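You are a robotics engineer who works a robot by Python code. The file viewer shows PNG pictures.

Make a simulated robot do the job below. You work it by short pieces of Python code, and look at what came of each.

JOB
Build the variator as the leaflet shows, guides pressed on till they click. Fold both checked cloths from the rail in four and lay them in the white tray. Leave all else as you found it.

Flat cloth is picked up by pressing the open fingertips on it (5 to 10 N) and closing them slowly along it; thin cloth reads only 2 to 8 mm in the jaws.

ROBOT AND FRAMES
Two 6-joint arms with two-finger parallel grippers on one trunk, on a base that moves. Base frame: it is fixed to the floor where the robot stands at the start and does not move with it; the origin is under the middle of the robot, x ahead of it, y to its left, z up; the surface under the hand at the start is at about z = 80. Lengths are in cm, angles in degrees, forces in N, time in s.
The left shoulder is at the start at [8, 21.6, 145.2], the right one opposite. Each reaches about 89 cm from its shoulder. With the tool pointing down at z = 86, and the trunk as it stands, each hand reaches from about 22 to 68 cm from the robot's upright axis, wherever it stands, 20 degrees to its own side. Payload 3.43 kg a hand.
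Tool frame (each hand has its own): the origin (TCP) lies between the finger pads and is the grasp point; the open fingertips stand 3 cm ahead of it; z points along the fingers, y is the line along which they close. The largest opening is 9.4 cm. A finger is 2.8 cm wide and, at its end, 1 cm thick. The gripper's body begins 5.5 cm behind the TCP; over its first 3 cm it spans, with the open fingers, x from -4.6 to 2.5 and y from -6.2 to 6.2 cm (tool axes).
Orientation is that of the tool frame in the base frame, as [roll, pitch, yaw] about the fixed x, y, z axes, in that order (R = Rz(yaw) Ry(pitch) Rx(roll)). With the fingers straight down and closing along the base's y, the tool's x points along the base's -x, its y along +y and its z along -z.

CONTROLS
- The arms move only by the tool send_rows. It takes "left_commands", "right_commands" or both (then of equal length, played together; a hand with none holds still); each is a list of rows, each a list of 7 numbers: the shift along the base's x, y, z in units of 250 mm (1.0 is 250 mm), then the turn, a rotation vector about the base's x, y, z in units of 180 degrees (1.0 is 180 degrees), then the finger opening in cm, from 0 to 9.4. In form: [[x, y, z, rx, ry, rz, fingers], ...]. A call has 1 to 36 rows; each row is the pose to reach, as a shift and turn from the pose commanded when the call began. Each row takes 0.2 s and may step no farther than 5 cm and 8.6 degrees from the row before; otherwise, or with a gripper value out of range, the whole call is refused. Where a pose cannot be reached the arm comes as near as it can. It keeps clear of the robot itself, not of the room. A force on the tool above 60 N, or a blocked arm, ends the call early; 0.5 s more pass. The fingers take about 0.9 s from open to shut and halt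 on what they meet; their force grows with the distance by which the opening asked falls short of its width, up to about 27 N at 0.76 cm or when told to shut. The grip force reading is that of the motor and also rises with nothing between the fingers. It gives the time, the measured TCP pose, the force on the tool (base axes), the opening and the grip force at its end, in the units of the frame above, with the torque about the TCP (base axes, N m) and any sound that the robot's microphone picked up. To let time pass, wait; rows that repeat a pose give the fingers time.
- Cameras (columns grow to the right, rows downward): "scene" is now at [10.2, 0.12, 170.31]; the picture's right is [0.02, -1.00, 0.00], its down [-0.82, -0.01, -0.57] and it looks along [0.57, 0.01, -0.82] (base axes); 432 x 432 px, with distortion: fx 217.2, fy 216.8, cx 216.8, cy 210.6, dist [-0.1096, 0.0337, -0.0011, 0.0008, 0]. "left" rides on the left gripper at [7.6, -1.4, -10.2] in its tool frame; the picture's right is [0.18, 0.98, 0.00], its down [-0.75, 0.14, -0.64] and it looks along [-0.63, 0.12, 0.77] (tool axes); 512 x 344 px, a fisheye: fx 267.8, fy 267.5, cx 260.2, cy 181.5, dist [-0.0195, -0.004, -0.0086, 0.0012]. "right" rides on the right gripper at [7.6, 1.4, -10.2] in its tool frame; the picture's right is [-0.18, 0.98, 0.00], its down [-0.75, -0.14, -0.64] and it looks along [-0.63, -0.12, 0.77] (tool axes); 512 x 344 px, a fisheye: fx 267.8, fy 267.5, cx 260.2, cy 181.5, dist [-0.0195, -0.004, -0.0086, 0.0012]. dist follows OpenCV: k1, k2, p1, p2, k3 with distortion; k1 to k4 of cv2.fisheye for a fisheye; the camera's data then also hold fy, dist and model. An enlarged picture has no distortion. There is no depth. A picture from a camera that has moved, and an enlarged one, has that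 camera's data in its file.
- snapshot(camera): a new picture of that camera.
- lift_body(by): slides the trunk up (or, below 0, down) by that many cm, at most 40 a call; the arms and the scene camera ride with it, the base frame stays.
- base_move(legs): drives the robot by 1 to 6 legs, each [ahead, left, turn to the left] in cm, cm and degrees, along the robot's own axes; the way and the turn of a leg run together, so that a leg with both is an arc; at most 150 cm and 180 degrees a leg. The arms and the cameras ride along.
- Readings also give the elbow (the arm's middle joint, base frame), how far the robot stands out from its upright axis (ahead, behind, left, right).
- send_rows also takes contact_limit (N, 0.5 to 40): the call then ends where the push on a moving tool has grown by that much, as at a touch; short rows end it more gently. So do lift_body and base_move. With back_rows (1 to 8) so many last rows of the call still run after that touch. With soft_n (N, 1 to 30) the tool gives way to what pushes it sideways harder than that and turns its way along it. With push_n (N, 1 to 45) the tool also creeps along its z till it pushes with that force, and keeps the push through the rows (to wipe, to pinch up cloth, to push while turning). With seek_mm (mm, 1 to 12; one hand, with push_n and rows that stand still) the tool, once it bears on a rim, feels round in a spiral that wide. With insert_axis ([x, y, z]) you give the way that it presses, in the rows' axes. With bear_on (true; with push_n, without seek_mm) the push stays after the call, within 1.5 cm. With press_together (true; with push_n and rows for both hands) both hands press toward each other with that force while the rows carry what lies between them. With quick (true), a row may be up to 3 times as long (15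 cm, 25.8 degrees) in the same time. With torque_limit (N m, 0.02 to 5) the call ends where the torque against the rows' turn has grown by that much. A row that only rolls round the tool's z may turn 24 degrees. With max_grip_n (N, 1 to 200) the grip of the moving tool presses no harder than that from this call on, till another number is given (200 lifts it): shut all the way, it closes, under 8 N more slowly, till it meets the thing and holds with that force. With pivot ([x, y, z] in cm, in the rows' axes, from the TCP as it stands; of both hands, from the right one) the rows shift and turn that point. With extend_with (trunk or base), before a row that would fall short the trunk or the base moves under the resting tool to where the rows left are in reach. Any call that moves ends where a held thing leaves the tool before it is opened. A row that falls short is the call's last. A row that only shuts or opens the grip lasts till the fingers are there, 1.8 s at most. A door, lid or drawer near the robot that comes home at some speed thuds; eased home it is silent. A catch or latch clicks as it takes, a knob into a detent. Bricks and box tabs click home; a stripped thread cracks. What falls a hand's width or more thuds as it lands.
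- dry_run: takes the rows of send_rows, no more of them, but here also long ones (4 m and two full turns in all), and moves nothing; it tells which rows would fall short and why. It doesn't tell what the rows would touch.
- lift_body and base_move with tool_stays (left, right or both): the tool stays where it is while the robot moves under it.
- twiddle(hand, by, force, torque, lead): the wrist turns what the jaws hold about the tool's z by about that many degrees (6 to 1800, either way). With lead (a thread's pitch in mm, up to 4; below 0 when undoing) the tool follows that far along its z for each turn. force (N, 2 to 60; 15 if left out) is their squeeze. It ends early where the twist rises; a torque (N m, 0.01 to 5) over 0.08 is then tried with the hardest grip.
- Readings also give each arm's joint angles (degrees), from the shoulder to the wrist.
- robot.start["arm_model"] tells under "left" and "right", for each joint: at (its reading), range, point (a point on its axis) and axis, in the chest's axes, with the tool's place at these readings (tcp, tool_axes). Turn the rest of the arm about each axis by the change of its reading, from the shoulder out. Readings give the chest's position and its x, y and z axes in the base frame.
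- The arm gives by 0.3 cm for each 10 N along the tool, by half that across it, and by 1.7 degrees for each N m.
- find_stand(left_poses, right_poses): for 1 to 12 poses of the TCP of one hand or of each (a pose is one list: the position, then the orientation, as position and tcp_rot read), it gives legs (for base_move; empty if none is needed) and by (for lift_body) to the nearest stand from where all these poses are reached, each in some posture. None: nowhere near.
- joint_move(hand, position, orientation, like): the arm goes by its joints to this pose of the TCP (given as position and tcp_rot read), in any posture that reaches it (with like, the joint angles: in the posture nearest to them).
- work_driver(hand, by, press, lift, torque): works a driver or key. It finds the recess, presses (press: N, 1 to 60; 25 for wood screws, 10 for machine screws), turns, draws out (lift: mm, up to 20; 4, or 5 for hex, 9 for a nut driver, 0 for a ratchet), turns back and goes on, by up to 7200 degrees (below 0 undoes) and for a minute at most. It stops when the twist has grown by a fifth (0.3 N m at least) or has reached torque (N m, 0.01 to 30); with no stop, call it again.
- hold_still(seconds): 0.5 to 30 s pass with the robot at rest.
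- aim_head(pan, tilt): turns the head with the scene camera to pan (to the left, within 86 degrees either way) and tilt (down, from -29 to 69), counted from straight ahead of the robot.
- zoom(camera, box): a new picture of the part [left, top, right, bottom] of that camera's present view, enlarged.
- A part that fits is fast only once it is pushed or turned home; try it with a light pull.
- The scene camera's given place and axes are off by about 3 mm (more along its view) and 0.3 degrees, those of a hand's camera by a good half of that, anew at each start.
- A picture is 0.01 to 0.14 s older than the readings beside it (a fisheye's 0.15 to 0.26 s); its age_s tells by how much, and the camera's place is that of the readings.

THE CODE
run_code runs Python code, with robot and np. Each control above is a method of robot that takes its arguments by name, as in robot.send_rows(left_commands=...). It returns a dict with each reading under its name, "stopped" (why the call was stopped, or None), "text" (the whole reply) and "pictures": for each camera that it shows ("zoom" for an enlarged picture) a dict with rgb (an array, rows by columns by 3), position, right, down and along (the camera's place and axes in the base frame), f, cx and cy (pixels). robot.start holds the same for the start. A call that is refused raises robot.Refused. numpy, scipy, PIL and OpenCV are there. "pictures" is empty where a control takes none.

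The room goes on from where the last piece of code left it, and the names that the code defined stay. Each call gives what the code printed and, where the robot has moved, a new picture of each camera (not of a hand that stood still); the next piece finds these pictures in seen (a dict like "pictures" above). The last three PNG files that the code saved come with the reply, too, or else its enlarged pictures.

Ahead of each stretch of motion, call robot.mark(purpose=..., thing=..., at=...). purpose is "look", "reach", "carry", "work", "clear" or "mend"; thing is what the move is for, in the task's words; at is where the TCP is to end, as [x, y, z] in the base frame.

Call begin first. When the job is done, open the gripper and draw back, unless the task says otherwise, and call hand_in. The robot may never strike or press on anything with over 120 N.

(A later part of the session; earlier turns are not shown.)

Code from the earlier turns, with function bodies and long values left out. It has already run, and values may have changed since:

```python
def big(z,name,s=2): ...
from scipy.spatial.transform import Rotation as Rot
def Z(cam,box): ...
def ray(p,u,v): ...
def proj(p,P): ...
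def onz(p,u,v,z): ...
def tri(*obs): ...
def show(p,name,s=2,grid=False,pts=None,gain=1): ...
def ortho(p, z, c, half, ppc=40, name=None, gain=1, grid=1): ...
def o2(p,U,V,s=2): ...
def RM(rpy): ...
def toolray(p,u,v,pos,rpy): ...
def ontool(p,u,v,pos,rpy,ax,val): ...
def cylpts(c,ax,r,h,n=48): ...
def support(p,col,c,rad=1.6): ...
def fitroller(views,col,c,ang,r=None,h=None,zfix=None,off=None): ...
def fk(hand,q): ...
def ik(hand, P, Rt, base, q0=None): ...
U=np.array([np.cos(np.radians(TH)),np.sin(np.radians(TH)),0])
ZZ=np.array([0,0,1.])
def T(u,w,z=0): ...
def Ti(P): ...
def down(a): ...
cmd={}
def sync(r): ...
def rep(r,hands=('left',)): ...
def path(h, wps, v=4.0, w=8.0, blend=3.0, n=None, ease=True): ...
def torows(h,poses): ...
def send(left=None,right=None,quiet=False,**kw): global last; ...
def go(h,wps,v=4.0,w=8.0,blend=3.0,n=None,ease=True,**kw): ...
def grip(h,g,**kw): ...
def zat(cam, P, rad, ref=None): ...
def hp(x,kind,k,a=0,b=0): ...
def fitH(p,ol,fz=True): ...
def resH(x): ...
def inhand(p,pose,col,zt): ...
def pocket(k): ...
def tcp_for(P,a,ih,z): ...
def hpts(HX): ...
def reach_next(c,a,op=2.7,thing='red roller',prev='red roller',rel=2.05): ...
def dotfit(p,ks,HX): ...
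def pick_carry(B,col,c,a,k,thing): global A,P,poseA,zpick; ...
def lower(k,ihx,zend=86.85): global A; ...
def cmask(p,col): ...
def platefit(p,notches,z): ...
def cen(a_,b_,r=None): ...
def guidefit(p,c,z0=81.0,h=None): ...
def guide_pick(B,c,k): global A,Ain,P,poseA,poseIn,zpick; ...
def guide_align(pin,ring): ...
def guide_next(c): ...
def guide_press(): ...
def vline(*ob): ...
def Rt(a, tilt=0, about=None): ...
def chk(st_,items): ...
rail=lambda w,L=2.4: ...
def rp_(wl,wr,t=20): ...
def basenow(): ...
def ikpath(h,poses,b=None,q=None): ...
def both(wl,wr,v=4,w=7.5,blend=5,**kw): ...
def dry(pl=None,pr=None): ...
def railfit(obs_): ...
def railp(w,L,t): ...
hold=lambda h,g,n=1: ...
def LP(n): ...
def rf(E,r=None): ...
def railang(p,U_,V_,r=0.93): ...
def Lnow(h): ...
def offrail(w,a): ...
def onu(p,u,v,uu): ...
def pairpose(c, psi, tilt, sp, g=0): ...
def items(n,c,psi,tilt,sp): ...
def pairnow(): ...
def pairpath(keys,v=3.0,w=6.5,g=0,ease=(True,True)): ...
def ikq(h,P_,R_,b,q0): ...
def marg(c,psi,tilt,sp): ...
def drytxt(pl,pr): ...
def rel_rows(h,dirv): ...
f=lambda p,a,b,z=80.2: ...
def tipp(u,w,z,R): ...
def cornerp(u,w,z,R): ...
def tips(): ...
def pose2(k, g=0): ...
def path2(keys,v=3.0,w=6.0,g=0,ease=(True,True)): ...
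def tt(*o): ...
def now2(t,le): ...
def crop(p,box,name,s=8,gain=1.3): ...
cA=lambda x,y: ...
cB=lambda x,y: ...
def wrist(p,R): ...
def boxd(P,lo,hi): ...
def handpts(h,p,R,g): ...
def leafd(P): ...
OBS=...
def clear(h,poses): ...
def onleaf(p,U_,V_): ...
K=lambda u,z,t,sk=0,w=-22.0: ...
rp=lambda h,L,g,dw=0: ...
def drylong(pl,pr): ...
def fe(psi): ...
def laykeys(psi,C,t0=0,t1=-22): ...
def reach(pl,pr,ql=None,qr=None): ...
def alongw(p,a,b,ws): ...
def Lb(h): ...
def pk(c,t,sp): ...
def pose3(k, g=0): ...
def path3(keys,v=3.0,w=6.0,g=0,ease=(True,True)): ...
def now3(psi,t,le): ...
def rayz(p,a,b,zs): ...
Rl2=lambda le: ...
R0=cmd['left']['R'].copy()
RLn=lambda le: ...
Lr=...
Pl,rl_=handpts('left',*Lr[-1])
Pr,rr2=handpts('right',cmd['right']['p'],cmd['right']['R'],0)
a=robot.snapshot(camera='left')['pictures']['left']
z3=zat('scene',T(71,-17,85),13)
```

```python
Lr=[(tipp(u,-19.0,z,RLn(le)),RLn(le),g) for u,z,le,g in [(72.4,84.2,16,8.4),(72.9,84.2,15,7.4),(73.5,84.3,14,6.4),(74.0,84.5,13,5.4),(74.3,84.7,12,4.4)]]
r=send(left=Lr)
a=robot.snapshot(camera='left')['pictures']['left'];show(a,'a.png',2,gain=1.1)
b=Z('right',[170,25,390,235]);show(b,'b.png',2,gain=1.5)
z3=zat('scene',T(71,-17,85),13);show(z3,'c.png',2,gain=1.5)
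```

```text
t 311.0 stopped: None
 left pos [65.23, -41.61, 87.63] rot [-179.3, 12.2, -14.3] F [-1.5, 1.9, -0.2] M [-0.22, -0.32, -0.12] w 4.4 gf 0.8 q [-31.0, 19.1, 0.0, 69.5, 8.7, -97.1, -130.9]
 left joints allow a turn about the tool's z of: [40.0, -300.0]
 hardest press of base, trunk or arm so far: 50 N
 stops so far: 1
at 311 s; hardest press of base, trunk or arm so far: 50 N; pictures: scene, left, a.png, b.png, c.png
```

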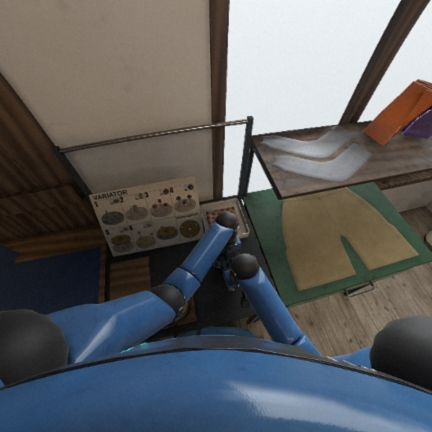

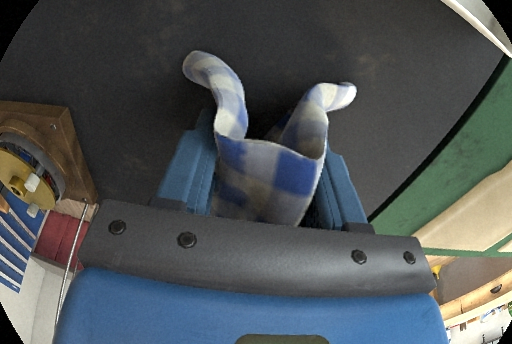

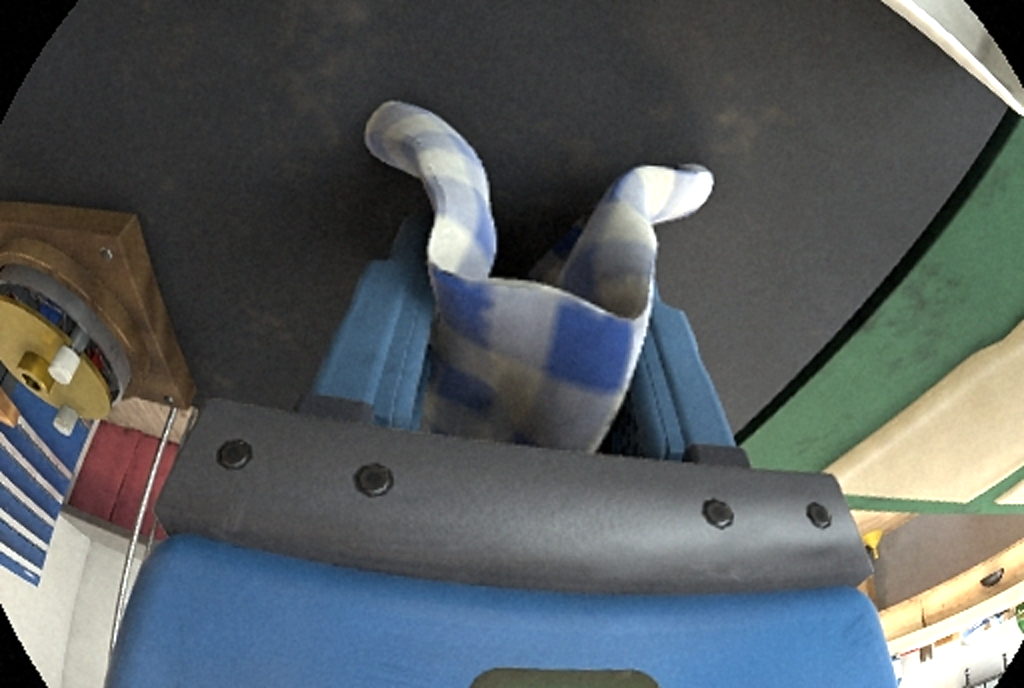

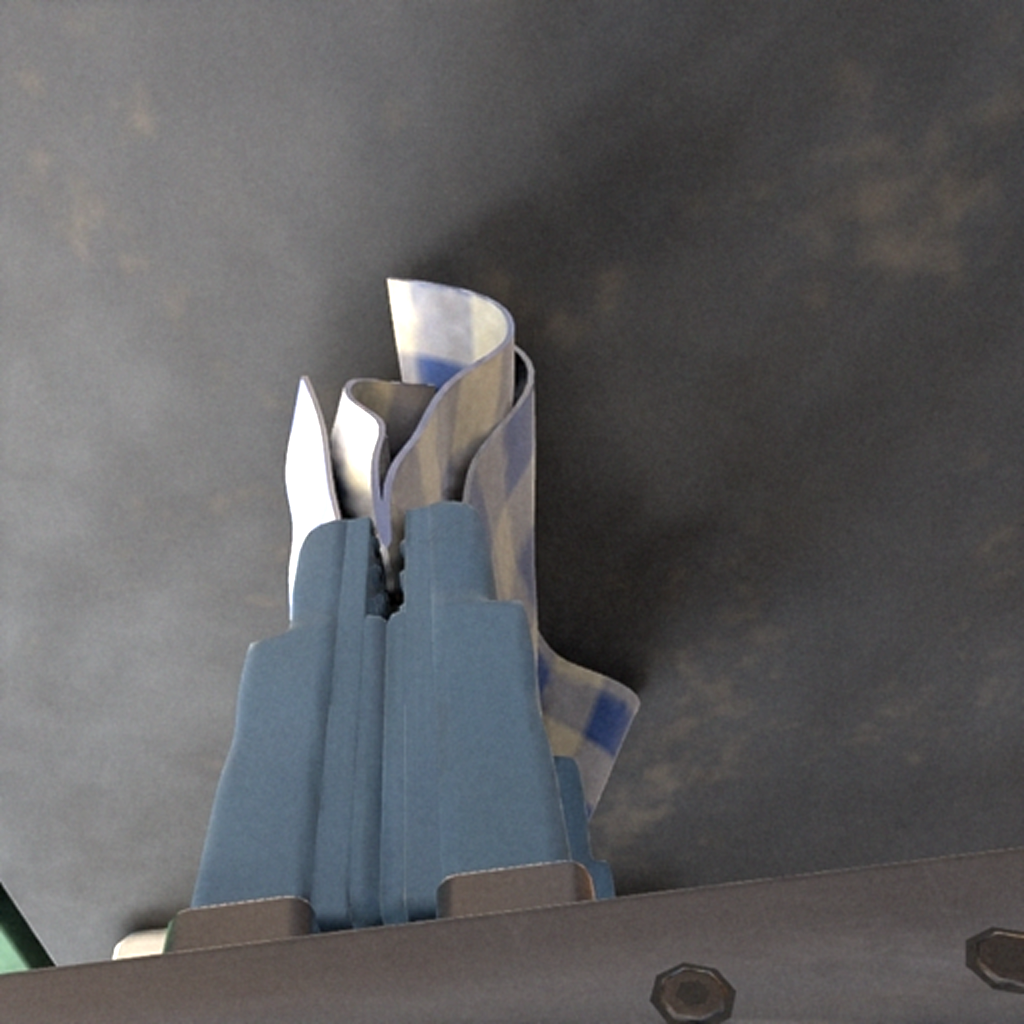

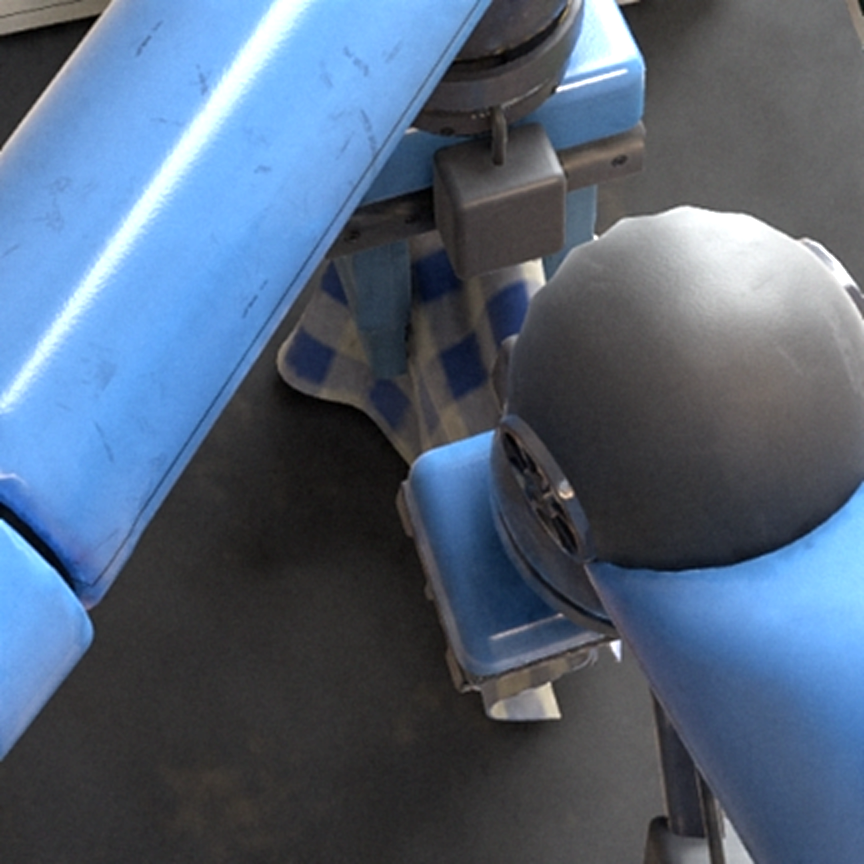

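```python
import inspect
print(tips())
ps=robot.snapshot(camera='scene')['pictures']['scene']
pl_=robot.snapshot(camera='left')['pictures']['left']
pr_=robot.snapshot(camera='right')['pictures']['right']
show(ps,'s.png',2); show(pl_,'l.png',2); show(pr_,'r.png',2)
```

```text
[array([ 64.58, -41.37,  84.7 ]), array([ 54.99, -38.39,  89.7 ])]
at 311 s; hardest press of base, trunk or arm so far: 50 N; pictures: s.png, l.png, r.png
```

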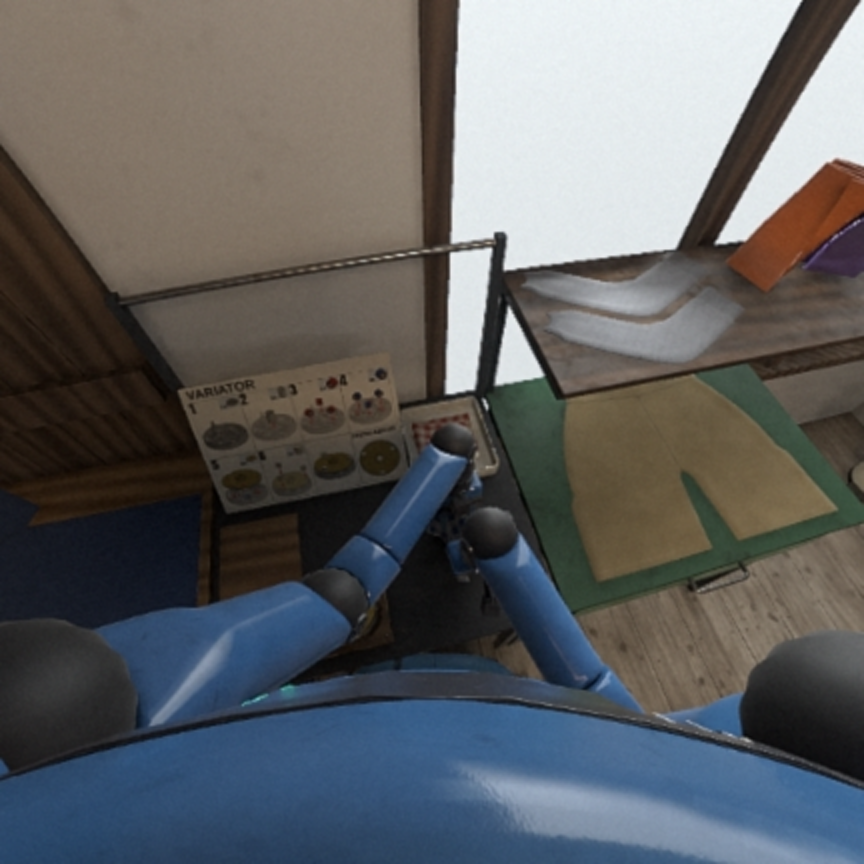

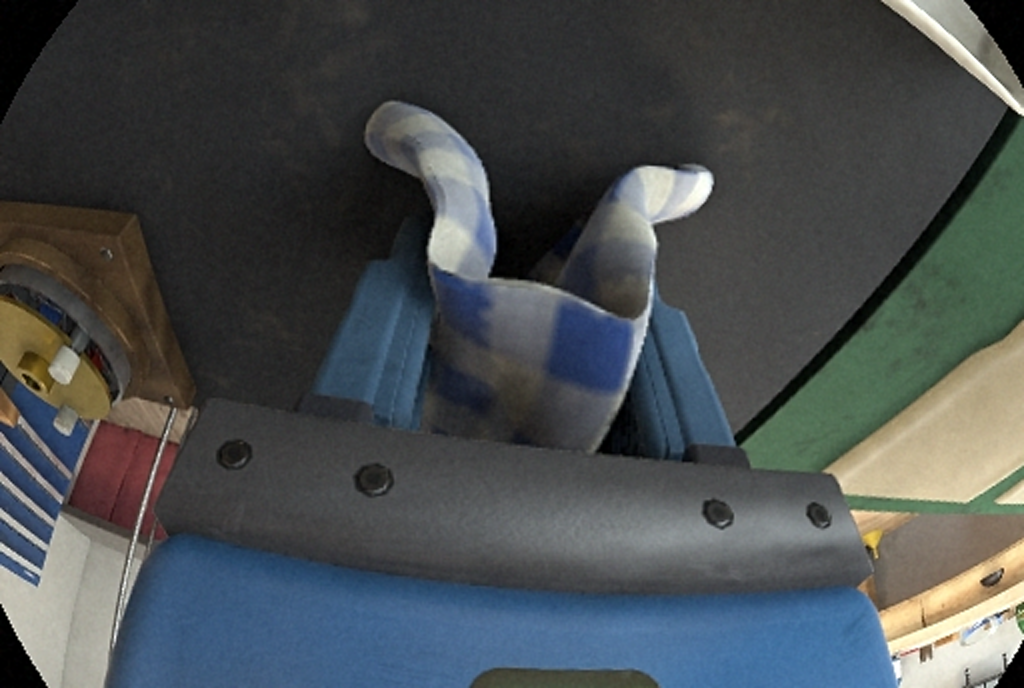

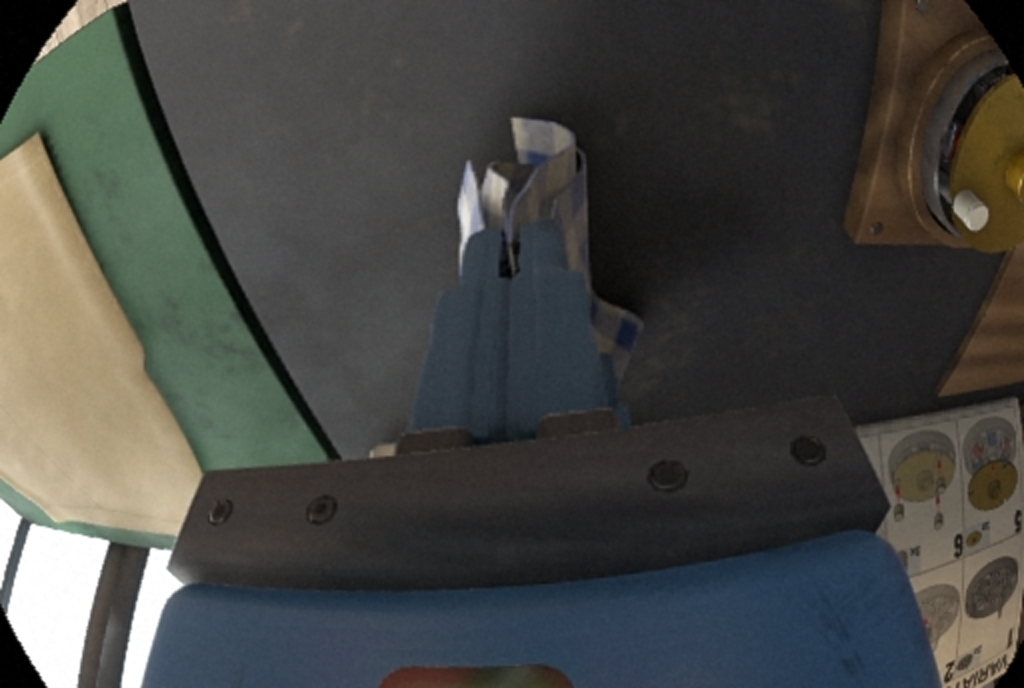

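```python
for px in [(432,270),(560,290),(640,320)]:
    print(px,[np.round(f(pl_,px[0],px[1],z),1) for z in (88,89,90,91)])
t0=Ti(tips()[0]);print(t0,cmd['left']['g'])
robot.mark(purpose='mend',thing='blue checked cloth',at=[float(x) for x in tipp(75.7,-19.0,86.8,RLn(3))])
P=[]
for s,g in zip([.12,.35,.62,.87,1.0],[4.4,4.4,4.0,3.5,3.0]):
    le=12+(3-12)*s;R=RLn(le)
    P.append((tipp(t0[0]+(75.7-t0[0])*s,-19.0,t0[2]+(86.8-t0[2])*s,R),R,g))
clear('left',P)
r=send(left=P)
pl_=robot.snapshot(camera='left')['pictures']['left'];pr_=robot.snapshot(camera='right')['pictures']['right']
show(pl_,'l.png',2);show(pr_,'r.png',2)
```

```text
(432, 270) [array([ 76.9, -16.7,  88. ]), array([ 77.8, -16.7,  89. ]), array([ 78.7, -16.8,  90. ]), array([ 79.7, -16.8,  91. ])]
(560, 290) [array([ 77.1, -19.4,  88. ]), array([ 78. , -19.1,  89. ]), array([ 78.9, -18.8,  90. ]), array([ 79.8, -18.5,  91. ])]
(640, 320) [array([ 76.7, -21.3,  88. ]), array([ 77.7, -20.8,  89. ]), array([ 78.6, -20.3,  90. ]), array([ 79.6, -19.7,  91. ])]
[ 74.3 -19.   84.7] 4.4
left {'bench': (4.6, 0, 44)}
t 312.3 stopped: None
 left pos [66.12, -41.84, 89.79] rot [-179.9, 3.1, -14.3] F [-0.7, 1.4, -0.5] M [-0.05, -0.12, -0.14] w 2.92 gf 0.1 q [-32.9, 15.8, 0.0, 78.9, 2.4, -96.8, -129.1]
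 left joints allow a turn about the tool's z of: [40.0, -300.0]
 hardest press of base, trunk or arm so far: 50 N
 stops so far: 1
at 312 s; hardest press of base, trunk or arm so far: 50 N; pictures: scene, left, l.png, r.png
```

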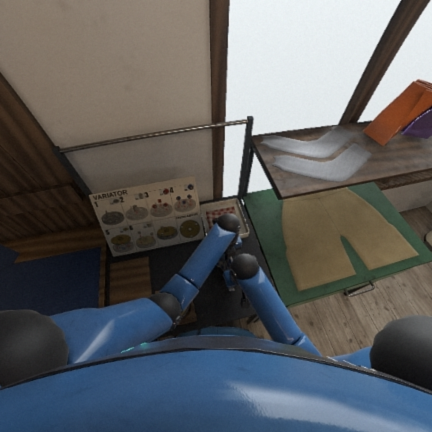

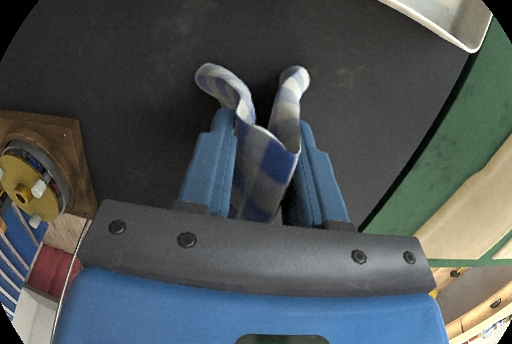

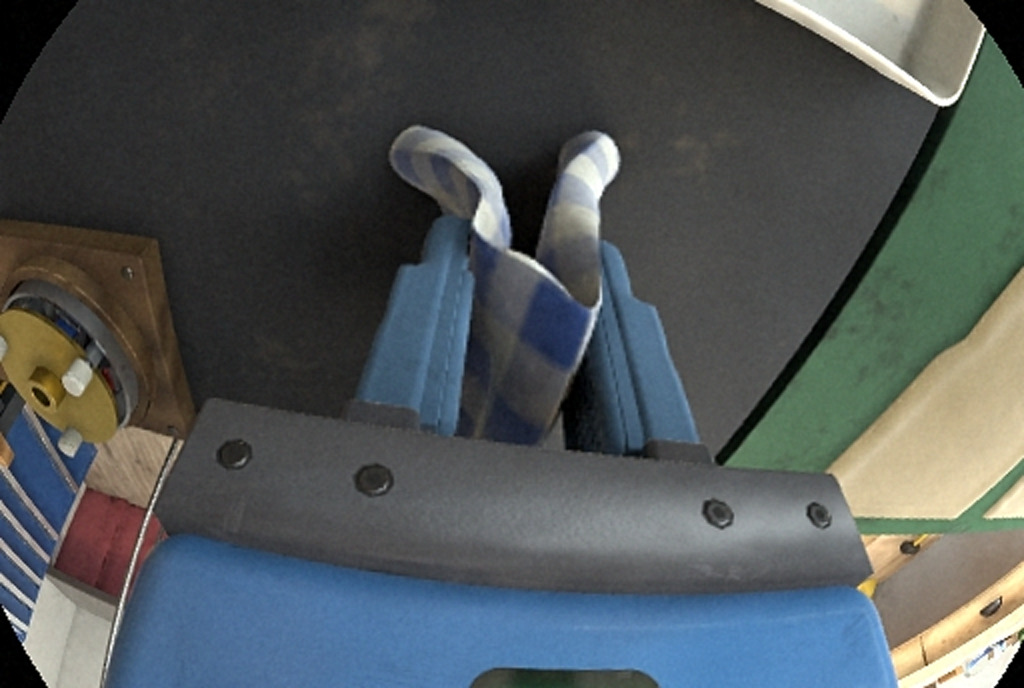

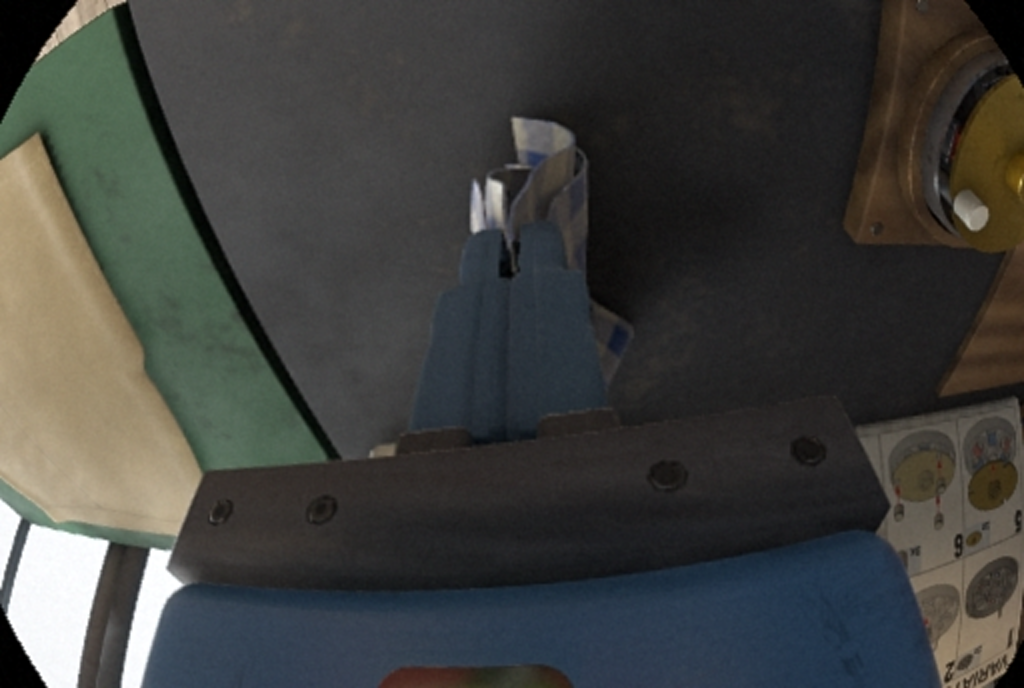

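```python
zl=Z('left',[180,50,330,200]);zr=Z('right',[215,45,335,200])
show(zl,'zl.png',2,gain=1.3);show(zr,'zr.png',2,gain=1.6)
print(zl['rgb'].shape,zr['rgb'].shape)
```

```text
(512, 512, 3) (512, 512, 3)
at 312 s; hardest press of base, trunk or arm so far: 50 N; pictures: zl.png, zr.png
```

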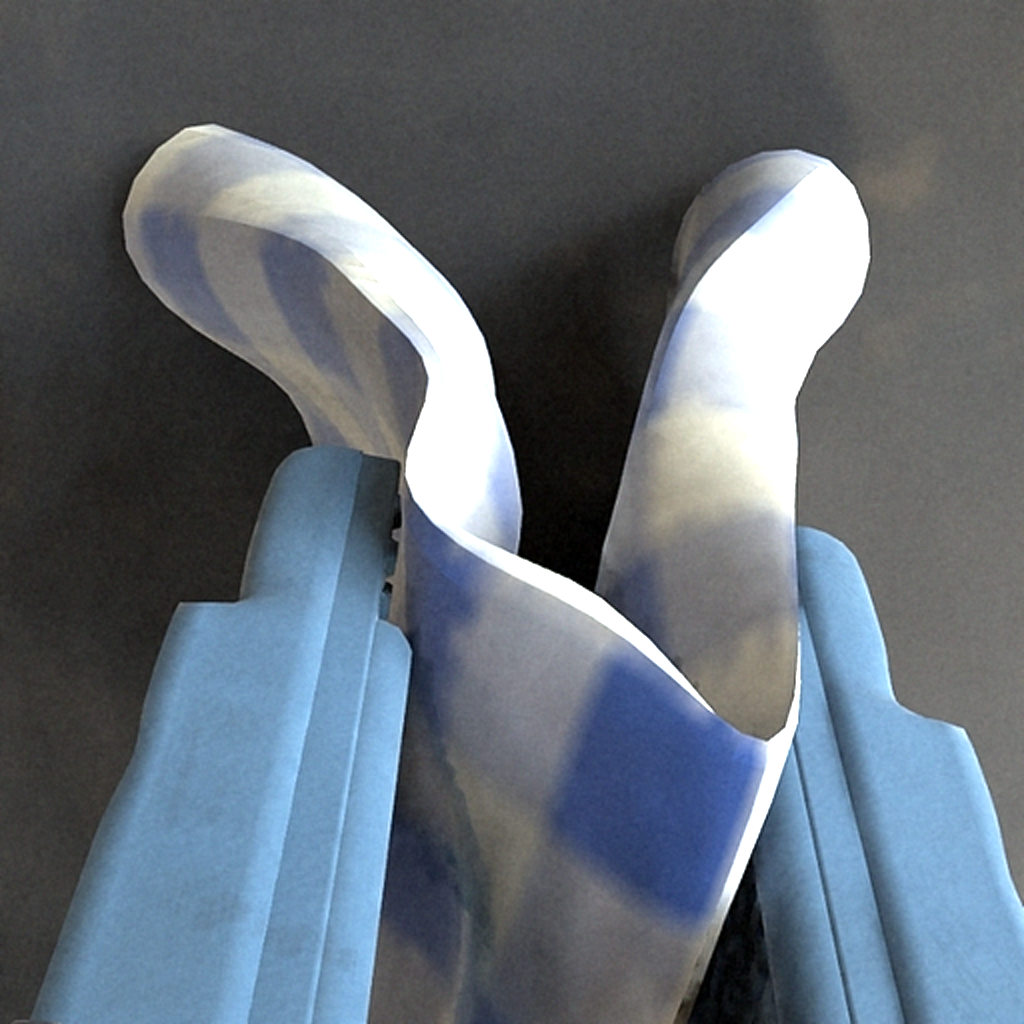

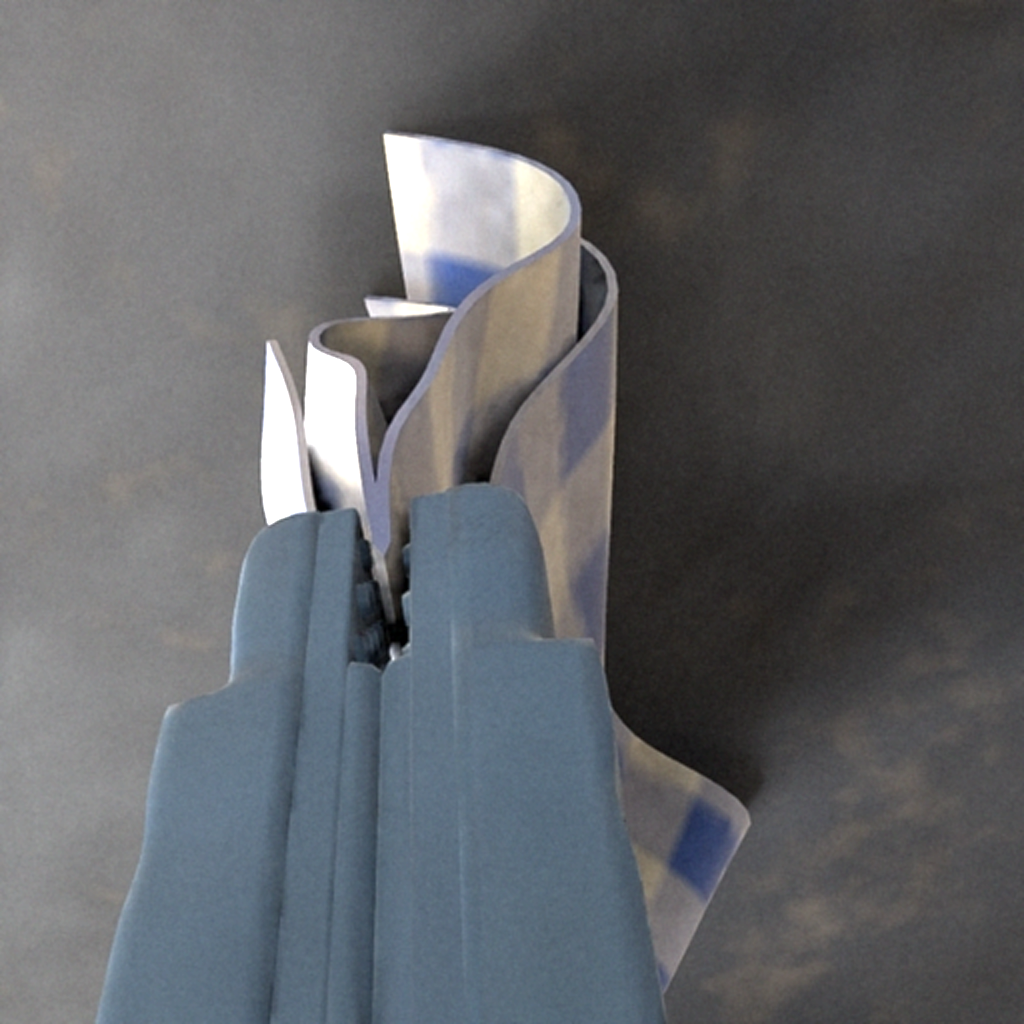

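```python
def onu(p,Ux,Vx,u):
    a=f(p,Ux,Vx,85);b=f(p,Ux,Vx,90);s=(u-a[0])/(b[0]-a[0]);return np.round(a+(b-a)*s,1)
def onw(p,Ux,Vx,w):
    a=f(p,Ux,Vx,85);b=f(p,Ux,Vx,90);s=(w-a[1])/(b[1]-a[1]);return np.round(a+(b-a)*s,1)
print('cam',Ti(zl['position']),Ti(zr['position']))
for n,px in dict(Lk=(408,485),Lk2=(455,535),mid=(590,595),m2=(715,705),Rk=(768,742),Rk2=(798,700)).items():
    print(n,[onu(zl,*px,u) for u in (77,77.5,78,78.5)],onw(zl,*px,-20.4))
for n,px in dict(Lfoot=(200,127),Lfoot2=(125,215),Rfoot=(800,152),Rfoot2=(868,240)).items():
    print(n,[np.round(f(zl,*px,z),1) for z in (80,80.5,81.5)])
for n,px in dict(a=(385,135),b=(578,215),c=(367,298),d=(270,342),e=(312,338),g=(748,822)).items():
    print(n,[np.round(f(zr,*px,z),1) for z in (80,81,82)])
```

```text
cam [ 83.91 -16.99  99.59] [ 54.97 -18.44 101.85]
Lk [array([ 77. , -17.4,  87.1]), array([ 77.5, -17.3,  88. ]), array([ 78. , -17.3,  88.9]), array([ 78.5, -17.3,  89.8])] [ 21.2 -20.4 -14. ]
Lk2 [array([ 77. , -17.8,  87.7]), array([ 77.5, -17.8,  88.6]), array([ 78. , -17.7,  89.4]), array([ 78.5, -17.6,  90.3])] [ 54.9 -20.4  49.7]
mid [array([ 77. , -19. ,  88.1]), array([ 77.5, -18.8,  89. ]), array([ 78. , -18.7,  89.8]), array([ 78.5, -18.5,  90.6])] [ 72.  -20.4  79.9]
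m2 [array([ 77. , -20. ,  89.3]), array([ 77.5, -19.8,  90.1]), array([ 78. , -19.5,  90.8]), array([ 78.5, -19.3,  91.5])] [ 76.  -20.4  87.9]
Rk [array([ 77. , -20.4,  89.7]), array([ 77.5, -20.1,  90.4]), array([ 78. , -19.9,  91.1]), array([ 78.5, -19.7,  91.8])] [ 77.  -20.4  89.6]
Rk2 [array([ 77. , -20.7,  89. ]), array([ 77.5, -20.4,  89.8]), array([ 78. , -20.2,  90.5]), array([ 78.5, -19.9,  91.3])] [ 77.6 -20.4  89.9]
Lfoot [array([ 76.9, -14.4,  80. ]), array([ 77.1, -14.5,  80.5]), array([ 77.5, -14.6,  81.5])]
Lfoot2 [array([ 75.7, -13.6,  80. ]), array([ 75.9, -13.7,  80.5]), array([ 76.3, -13.9,  81.5])]
Rfoot [array([ 78.4, -21.2,  80. ]), array([ 78.6, -21. ,  80.5]), array([ 78.8, -20.8,  81.5])]
Rfoot2 [array([ 77.7, -22.3,  80. ]), array([ 77.8, -22.2,  80.5]), array([ 78.2, -21.9,  81.5])]
a [array([ 63.1, -19.3,  80. ]), array([ 62.7, -19.2,  81. ]), array([ 62.3, -19.2,  82. ])]
b [array([ 64.4, -16.7,  80. ]), array([ 64. , -16.8,  81. ]), array([ 63.6, -16.9,  82. ])]
c [array([ 65.3, -19.8,  80. ]), array([ 64.8, -19.7,  81. ]), array([ 64.3, -19.7,  82. ])]
d [array([ 65.8, -21.3,  80. ]), array([ 65.3, -21.2,  81. ]), array([ 64.8, -21. ,  82. ])]
e [array([ 65.8, -20.7,  80. ]), array([ 65.3, -20.6,  81. ]), array([ 64.8, -20.4,  82. ])]
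g [array([ 76.5, -13.8,  80. ]), array([ 75.5, -14. ,  81. ]), array([ 74.5, -14.2,  82. ])]
at 312 s; hardest press of base, trunk or arm so far: 50 N; pictures: none, as the robot has not moved
```

```python
t0=Ti(tips()[0]);R=RLn(2)
robot.mark(purpose='mend',thing='blue checked cloth',at=[float(x) for x in tipp(75.8,-19.1,87.4,R)])
P=[]
for s,g in zip([.3,.6,.85,1.0,1.0],[2.4,1.8,1.25,0,0]):
    P.append((tipp(75.7+.1*s,-19.0-.1*s,86.8+.6*s,RLn(3-s)),RLn(3-s),g))
r=send(left=P)
zl=Z('left',[180,50,330,200]);zr=Z('right',[215,45,335,200])
show(zl,'zl.png',2,gain=1.1);show(zr,'zr.png',2,gain=1.4)
```

```text
t 314.3 stopped: None
 left pos [66.14, -41.99, 90.39] rot [179.9, 2.4, -14.4] F [-1.5, 1.0, -0.3] M [0.02, -0.2, -0.09] w 0.76 gf 27.0 q [-33.2, 15.7, 0.0, 80.2, 1.9, -97.3, -128.8]
 left joints allow a turn about the tool's z of: [40.0, -300.0]
 hardest press of base, trunk or arm so far: 50 N
 stops so far: 1
at 314 s; hardest press of base, trunk or arm so far: 50 N; pictures: scene, left, zl.png, zr.png
```

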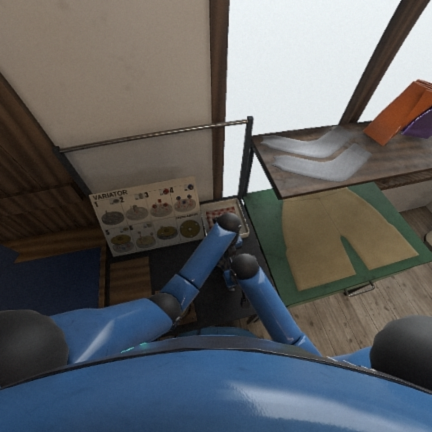

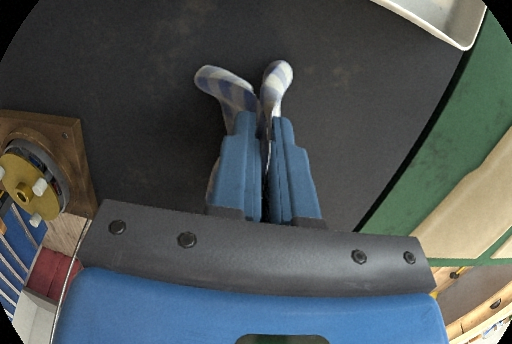

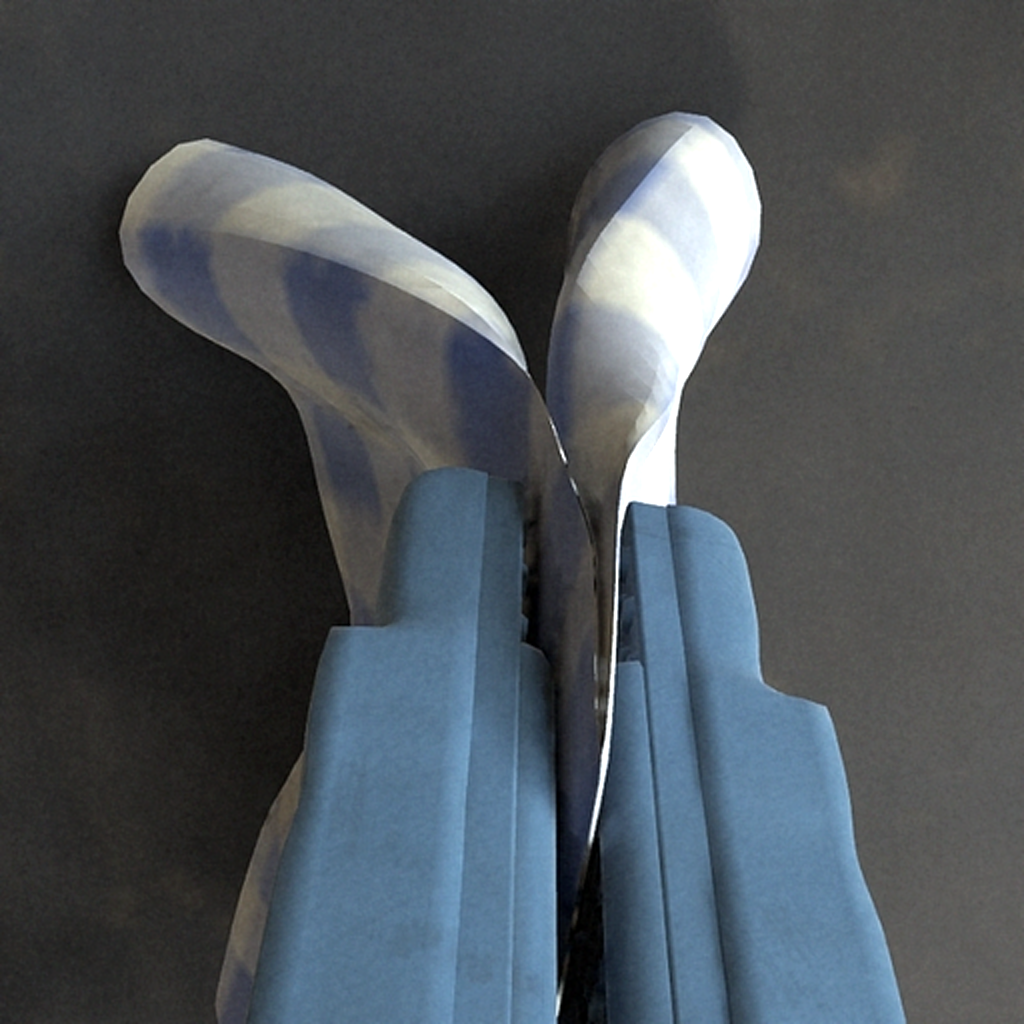

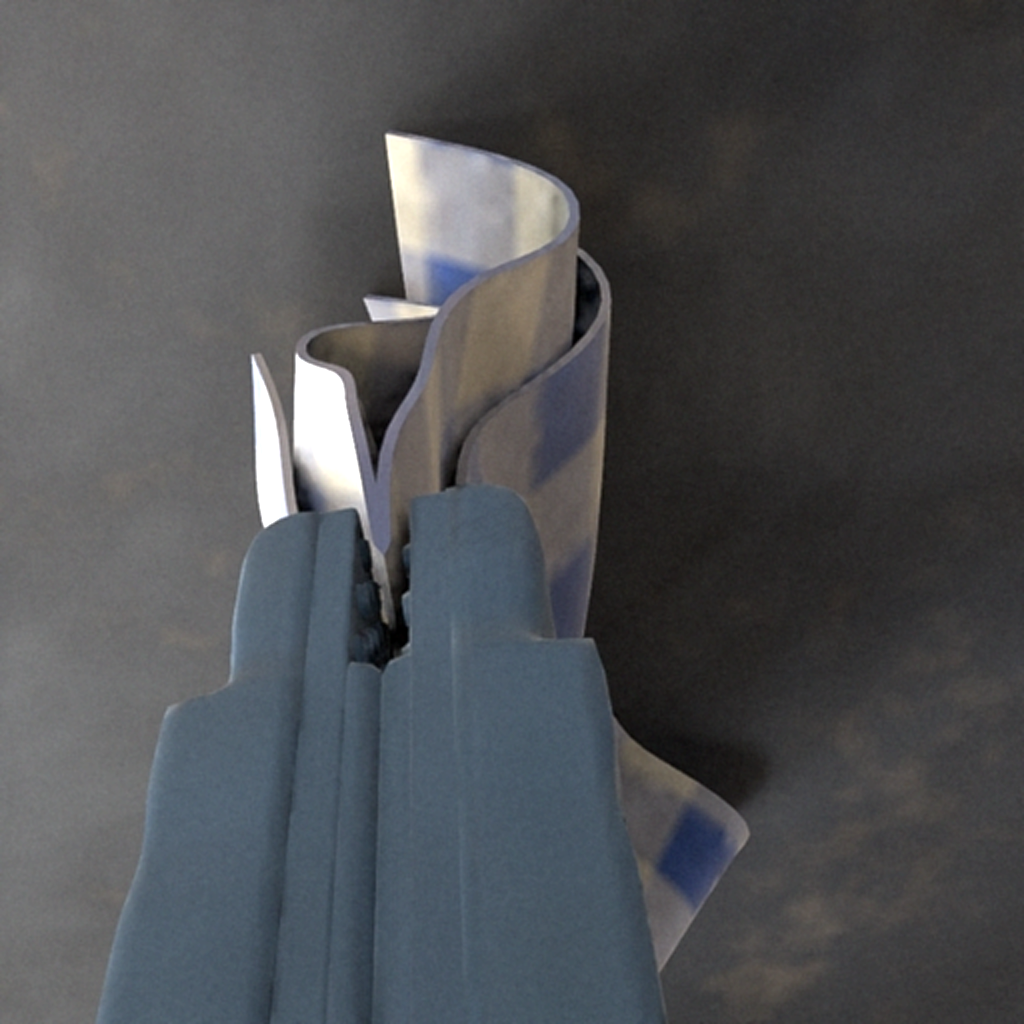

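```python
sync(r)
k0=now3(86,0,7);print(np.round(k0,2))
for psi in (86,88,90):
    k=now3(psi,0,7)
    print(psi,np.round(k,1),[ (np.round(np.linalg.norm(a[0]-cmd[h]['p']),2),np.round(np.degrees(Rot.from_matrix(a[1]@cmd[h]['R'].T).magnitude()),1),np.round(np.degrees(Rot.from_matrix(a[1]@cmd[h]['R'].T).as_rotvec()),1)) for a,h in zip(pose3(k),('left','right'))])
print([np.round(Ti(x),2) for x in tips()], r['right_joints'] if 'right_joints' in r else [k for k in r.keys()])
```

```text
[ 70.06 -19.14  87.39  86.     0.    11.57   0.75   7.     2.27]
86 [ 70.1 -19.1  87.4  86.    0.   11.6   0.7   7.    2.3] [(np.float64(0.13), np.float64(2.4), array([-0.5, -2.3,  0.1])), (np.float64(0.01), np.float64(0.6), array([ 0.3, -0.1, -0.5]))]
88 [ 70.1 -19.1  87.4  88.    0.   11.6   0.3   7.    2.3] [(np.float64(0.13), np.float64(3.1), array([-0.5, -2.3, -1.9])), (np.float64(0.0), np.float64(2.5), array([ 0.3, -0.1, -2.5]))]
90 [ 70.1 -19.1  87.4  90.    0.   11.6  -0.1   7.    2.3] [(np.float64(0.13), np.float64(4.6), array([-0.6, -2.3, -3.9])), (np.float64(0.01), np.float64(4.5), array([ 0.3, -0.1, -4.5]))]
[array([ 75.85, -19.11,  87.39]), array([ 64.26, -19.17,  89.66])] ['stopped', 'text', 'time_s', 'left_position', 'left_tcp_rot', 'left_ft_force', 'left_moment', 'left_grip_width', 'left_gripper_force', 'left_joint angles', 'left_elbow', 'right_position', 'right_tcp_rot', 'right_ft_force', 'right_moment', 'right_grip_width', 'right_gripper_force', 'right_joint angles', 'right_elbow', "left joints allow a turn about the tool's z of", 'trunk travel left (down, up)', 'robot x, y, heading', 'stands out', 'chest position', 'chest axes', 'head pan, tilt', 'hardest press of base, trunk or arm so far', 'stops so far', 'pictures']
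at 314 s; hardest press of base, trunk or arm so far: 50 N; pictures: none, as the robot has not moved
```

```python
keys=[k0,[71.5,-19.1,91.7,80,6,11.6,.7,6,2.27],[77,-19.2,95.3,45,13,11.6,.5,5,2.27],[86,-20.3,95.8,8,25,11.6,.3,4,2.27],[95,-21.7,95.7,0,38,11.6,.3,4,2.27]]
pl,pr=path3(keys,v=2.2,w=5.0)
print(len(pl));clear('left',pl);clear('right',pr);print(drytxt(pl,pr))
```

```text
24
left {'leaflet': (3.2, 23, 45)}
right {'shelf': (2.5, 19, 3)}
every row is in reach
at 314 s; hardest press of base, trunk or arm so far: 50 N; pictures: scene
```

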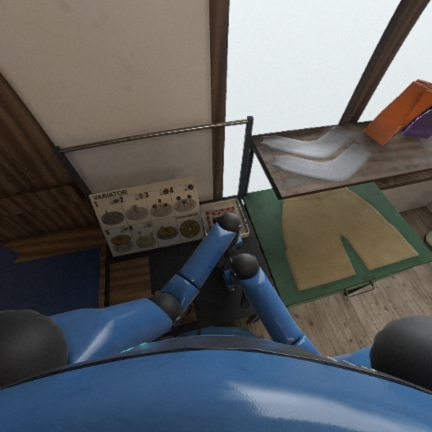

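```python
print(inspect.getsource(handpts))
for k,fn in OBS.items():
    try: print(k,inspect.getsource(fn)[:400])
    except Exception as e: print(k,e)
print(Ti(np.array(r['right_elbow'])),Ti(np.array(r['left_elbow'])))
for i in (10,14,17,19,21,23):
    P,rr=handpts('right',*pr[i]);print(i,np.round([Ti(x) for x in P[:6]],1).tolist())
```

```text
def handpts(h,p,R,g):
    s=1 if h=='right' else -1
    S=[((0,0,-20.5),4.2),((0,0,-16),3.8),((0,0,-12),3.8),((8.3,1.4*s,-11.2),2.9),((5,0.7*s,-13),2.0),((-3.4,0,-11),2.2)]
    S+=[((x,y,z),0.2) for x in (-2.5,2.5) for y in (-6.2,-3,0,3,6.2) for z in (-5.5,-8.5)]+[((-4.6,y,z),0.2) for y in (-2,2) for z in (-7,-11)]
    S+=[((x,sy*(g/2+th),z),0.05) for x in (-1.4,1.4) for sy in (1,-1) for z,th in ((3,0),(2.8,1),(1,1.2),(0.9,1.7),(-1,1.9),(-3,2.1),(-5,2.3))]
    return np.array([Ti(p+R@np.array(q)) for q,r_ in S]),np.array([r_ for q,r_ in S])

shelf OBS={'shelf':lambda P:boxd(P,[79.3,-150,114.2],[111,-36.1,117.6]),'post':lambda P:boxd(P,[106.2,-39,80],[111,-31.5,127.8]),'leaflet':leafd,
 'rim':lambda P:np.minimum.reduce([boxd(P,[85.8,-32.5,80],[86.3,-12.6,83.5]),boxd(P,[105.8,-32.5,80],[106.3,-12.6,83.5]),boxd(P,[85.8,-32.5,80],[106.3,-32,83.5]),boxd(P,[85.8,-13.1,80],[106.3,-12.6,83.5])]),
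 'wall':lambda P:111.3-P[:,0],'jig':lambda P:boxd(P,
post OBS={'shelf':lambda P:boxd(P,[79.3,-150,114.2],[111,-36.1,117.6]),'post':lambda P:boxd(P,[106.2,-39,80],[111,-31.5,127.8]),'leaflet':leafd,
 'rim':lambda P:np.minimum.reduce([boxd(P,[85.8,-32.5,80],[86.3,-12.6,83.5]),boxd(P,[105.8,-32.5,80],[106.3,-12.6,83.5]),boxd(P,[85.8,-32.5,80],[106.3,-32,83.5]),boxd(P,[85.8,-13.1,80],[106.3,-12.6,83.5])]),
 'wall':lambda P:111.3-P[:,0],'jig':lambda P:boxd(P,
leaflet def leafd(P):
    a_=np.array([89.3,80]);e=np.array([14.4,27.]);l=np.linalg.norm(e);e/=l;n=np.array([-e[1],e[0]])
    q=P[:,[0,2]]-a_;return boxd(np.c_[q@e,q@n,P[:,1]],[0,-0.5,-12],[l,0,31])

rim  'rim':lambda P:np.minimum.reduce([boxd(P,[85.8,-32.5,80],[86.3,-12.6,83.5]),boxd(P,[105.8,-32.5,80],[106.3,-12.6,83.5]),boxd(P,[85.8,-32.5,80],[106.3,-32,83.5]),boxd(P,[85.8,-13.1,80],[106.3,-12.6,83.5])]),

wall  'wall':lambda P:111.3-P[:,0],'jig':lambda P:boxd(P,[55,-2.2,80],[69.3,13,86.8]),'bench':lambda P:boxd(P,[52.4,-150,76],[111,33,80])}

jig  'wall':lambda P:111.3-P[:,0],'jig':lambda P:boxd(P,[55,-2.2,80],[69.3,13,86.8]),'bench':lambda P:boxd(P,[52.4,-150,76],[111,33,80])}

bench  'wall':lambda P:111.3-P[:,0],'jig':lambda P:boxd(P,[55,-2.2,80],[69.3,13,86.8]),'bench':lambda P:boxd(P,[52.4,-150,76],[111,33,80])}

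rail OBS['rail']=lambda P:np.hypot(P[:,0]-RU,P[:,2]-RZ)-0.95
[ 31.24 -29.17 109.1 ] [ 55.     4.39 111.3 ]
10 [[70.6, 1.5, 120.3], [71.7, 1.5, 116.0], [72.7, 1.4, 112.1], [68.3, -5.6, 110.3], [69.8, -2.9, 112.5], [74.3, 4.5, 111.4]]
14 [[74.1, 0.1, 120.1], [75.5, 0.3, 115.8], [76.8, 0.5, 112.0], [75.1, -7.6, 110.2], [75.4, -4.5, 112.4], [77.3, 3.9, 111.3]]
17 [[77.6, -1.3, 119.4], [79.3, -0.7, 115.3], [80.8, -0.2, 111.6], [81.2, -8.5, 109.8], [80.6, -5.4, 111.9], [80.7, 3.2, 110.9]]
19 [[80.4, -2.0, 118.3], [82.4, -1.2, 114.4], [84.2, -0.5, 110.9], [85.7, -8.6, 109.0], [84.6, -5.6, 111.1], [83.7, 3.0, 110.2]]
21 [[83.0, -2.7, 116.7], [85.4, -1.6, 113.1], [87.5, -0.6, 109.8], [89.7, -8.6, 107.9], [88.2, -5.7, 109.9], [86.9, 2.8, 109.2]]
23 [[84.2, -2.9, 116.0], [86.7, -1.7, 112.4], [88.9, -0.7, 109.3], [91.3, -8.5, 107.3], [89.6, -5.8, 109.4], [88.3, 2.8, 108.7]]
at 314 s; hardest press of base, trunk or arm so far: 50 N; pictures: none, as the robot has not moved
```

```python
robot.mark(purpose='carry',thing='blue checked cloth',at=[float(x) for x in pl[-1][0]])
r=send(left=pl,right=pr)
pl_=robot.snapshot(camera='left')['pictures']['left'];pr_=robot.snapshot(camera='right')['pictures']['right']
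zs=zat('scene',T(94,-22,88),18)
show(pl_,'l.png',2);show(pr_,'r.png',2,gain=1.3);show(zs,'zs.png',2,gain=1.5)
```

```text
t 319.7 stopped: None
 left pos [83.56, -44.41, 98.0] rot [142.0, -0.2, 72.1] F [-2.4, -0.3, 0.1] M [0.13, -0.29, 0.18] w 0.76 gf 26.6 q [-27.2, 17.0, 0.0, 84.1, -25.4, -72.6, -47.2]
 right pos [78.3, -55.12, 99.82] rot [-142.1, 3.2, -106.2] F [-1.0, 2.6, 1.5] M [-0.09, -0.01, -0.2] w 0.32 gf 5.7 q [-12.0, 13.3, 0.0, 92.7, 5.3, -68.4, -93.1]
 left joints allow a turn about the tool's z of: [120.0, -220.0]
 right joints allow a turn about the tool's z of: [140.0, -80.0]
 hardest press of base, trunk or arm so far: 50 N
 stops so far: 1
at 320 s; hardest press of base, trunk or arm so far: 50 N; pictures: scene, right, left, l.png, r.png, zs.png
```

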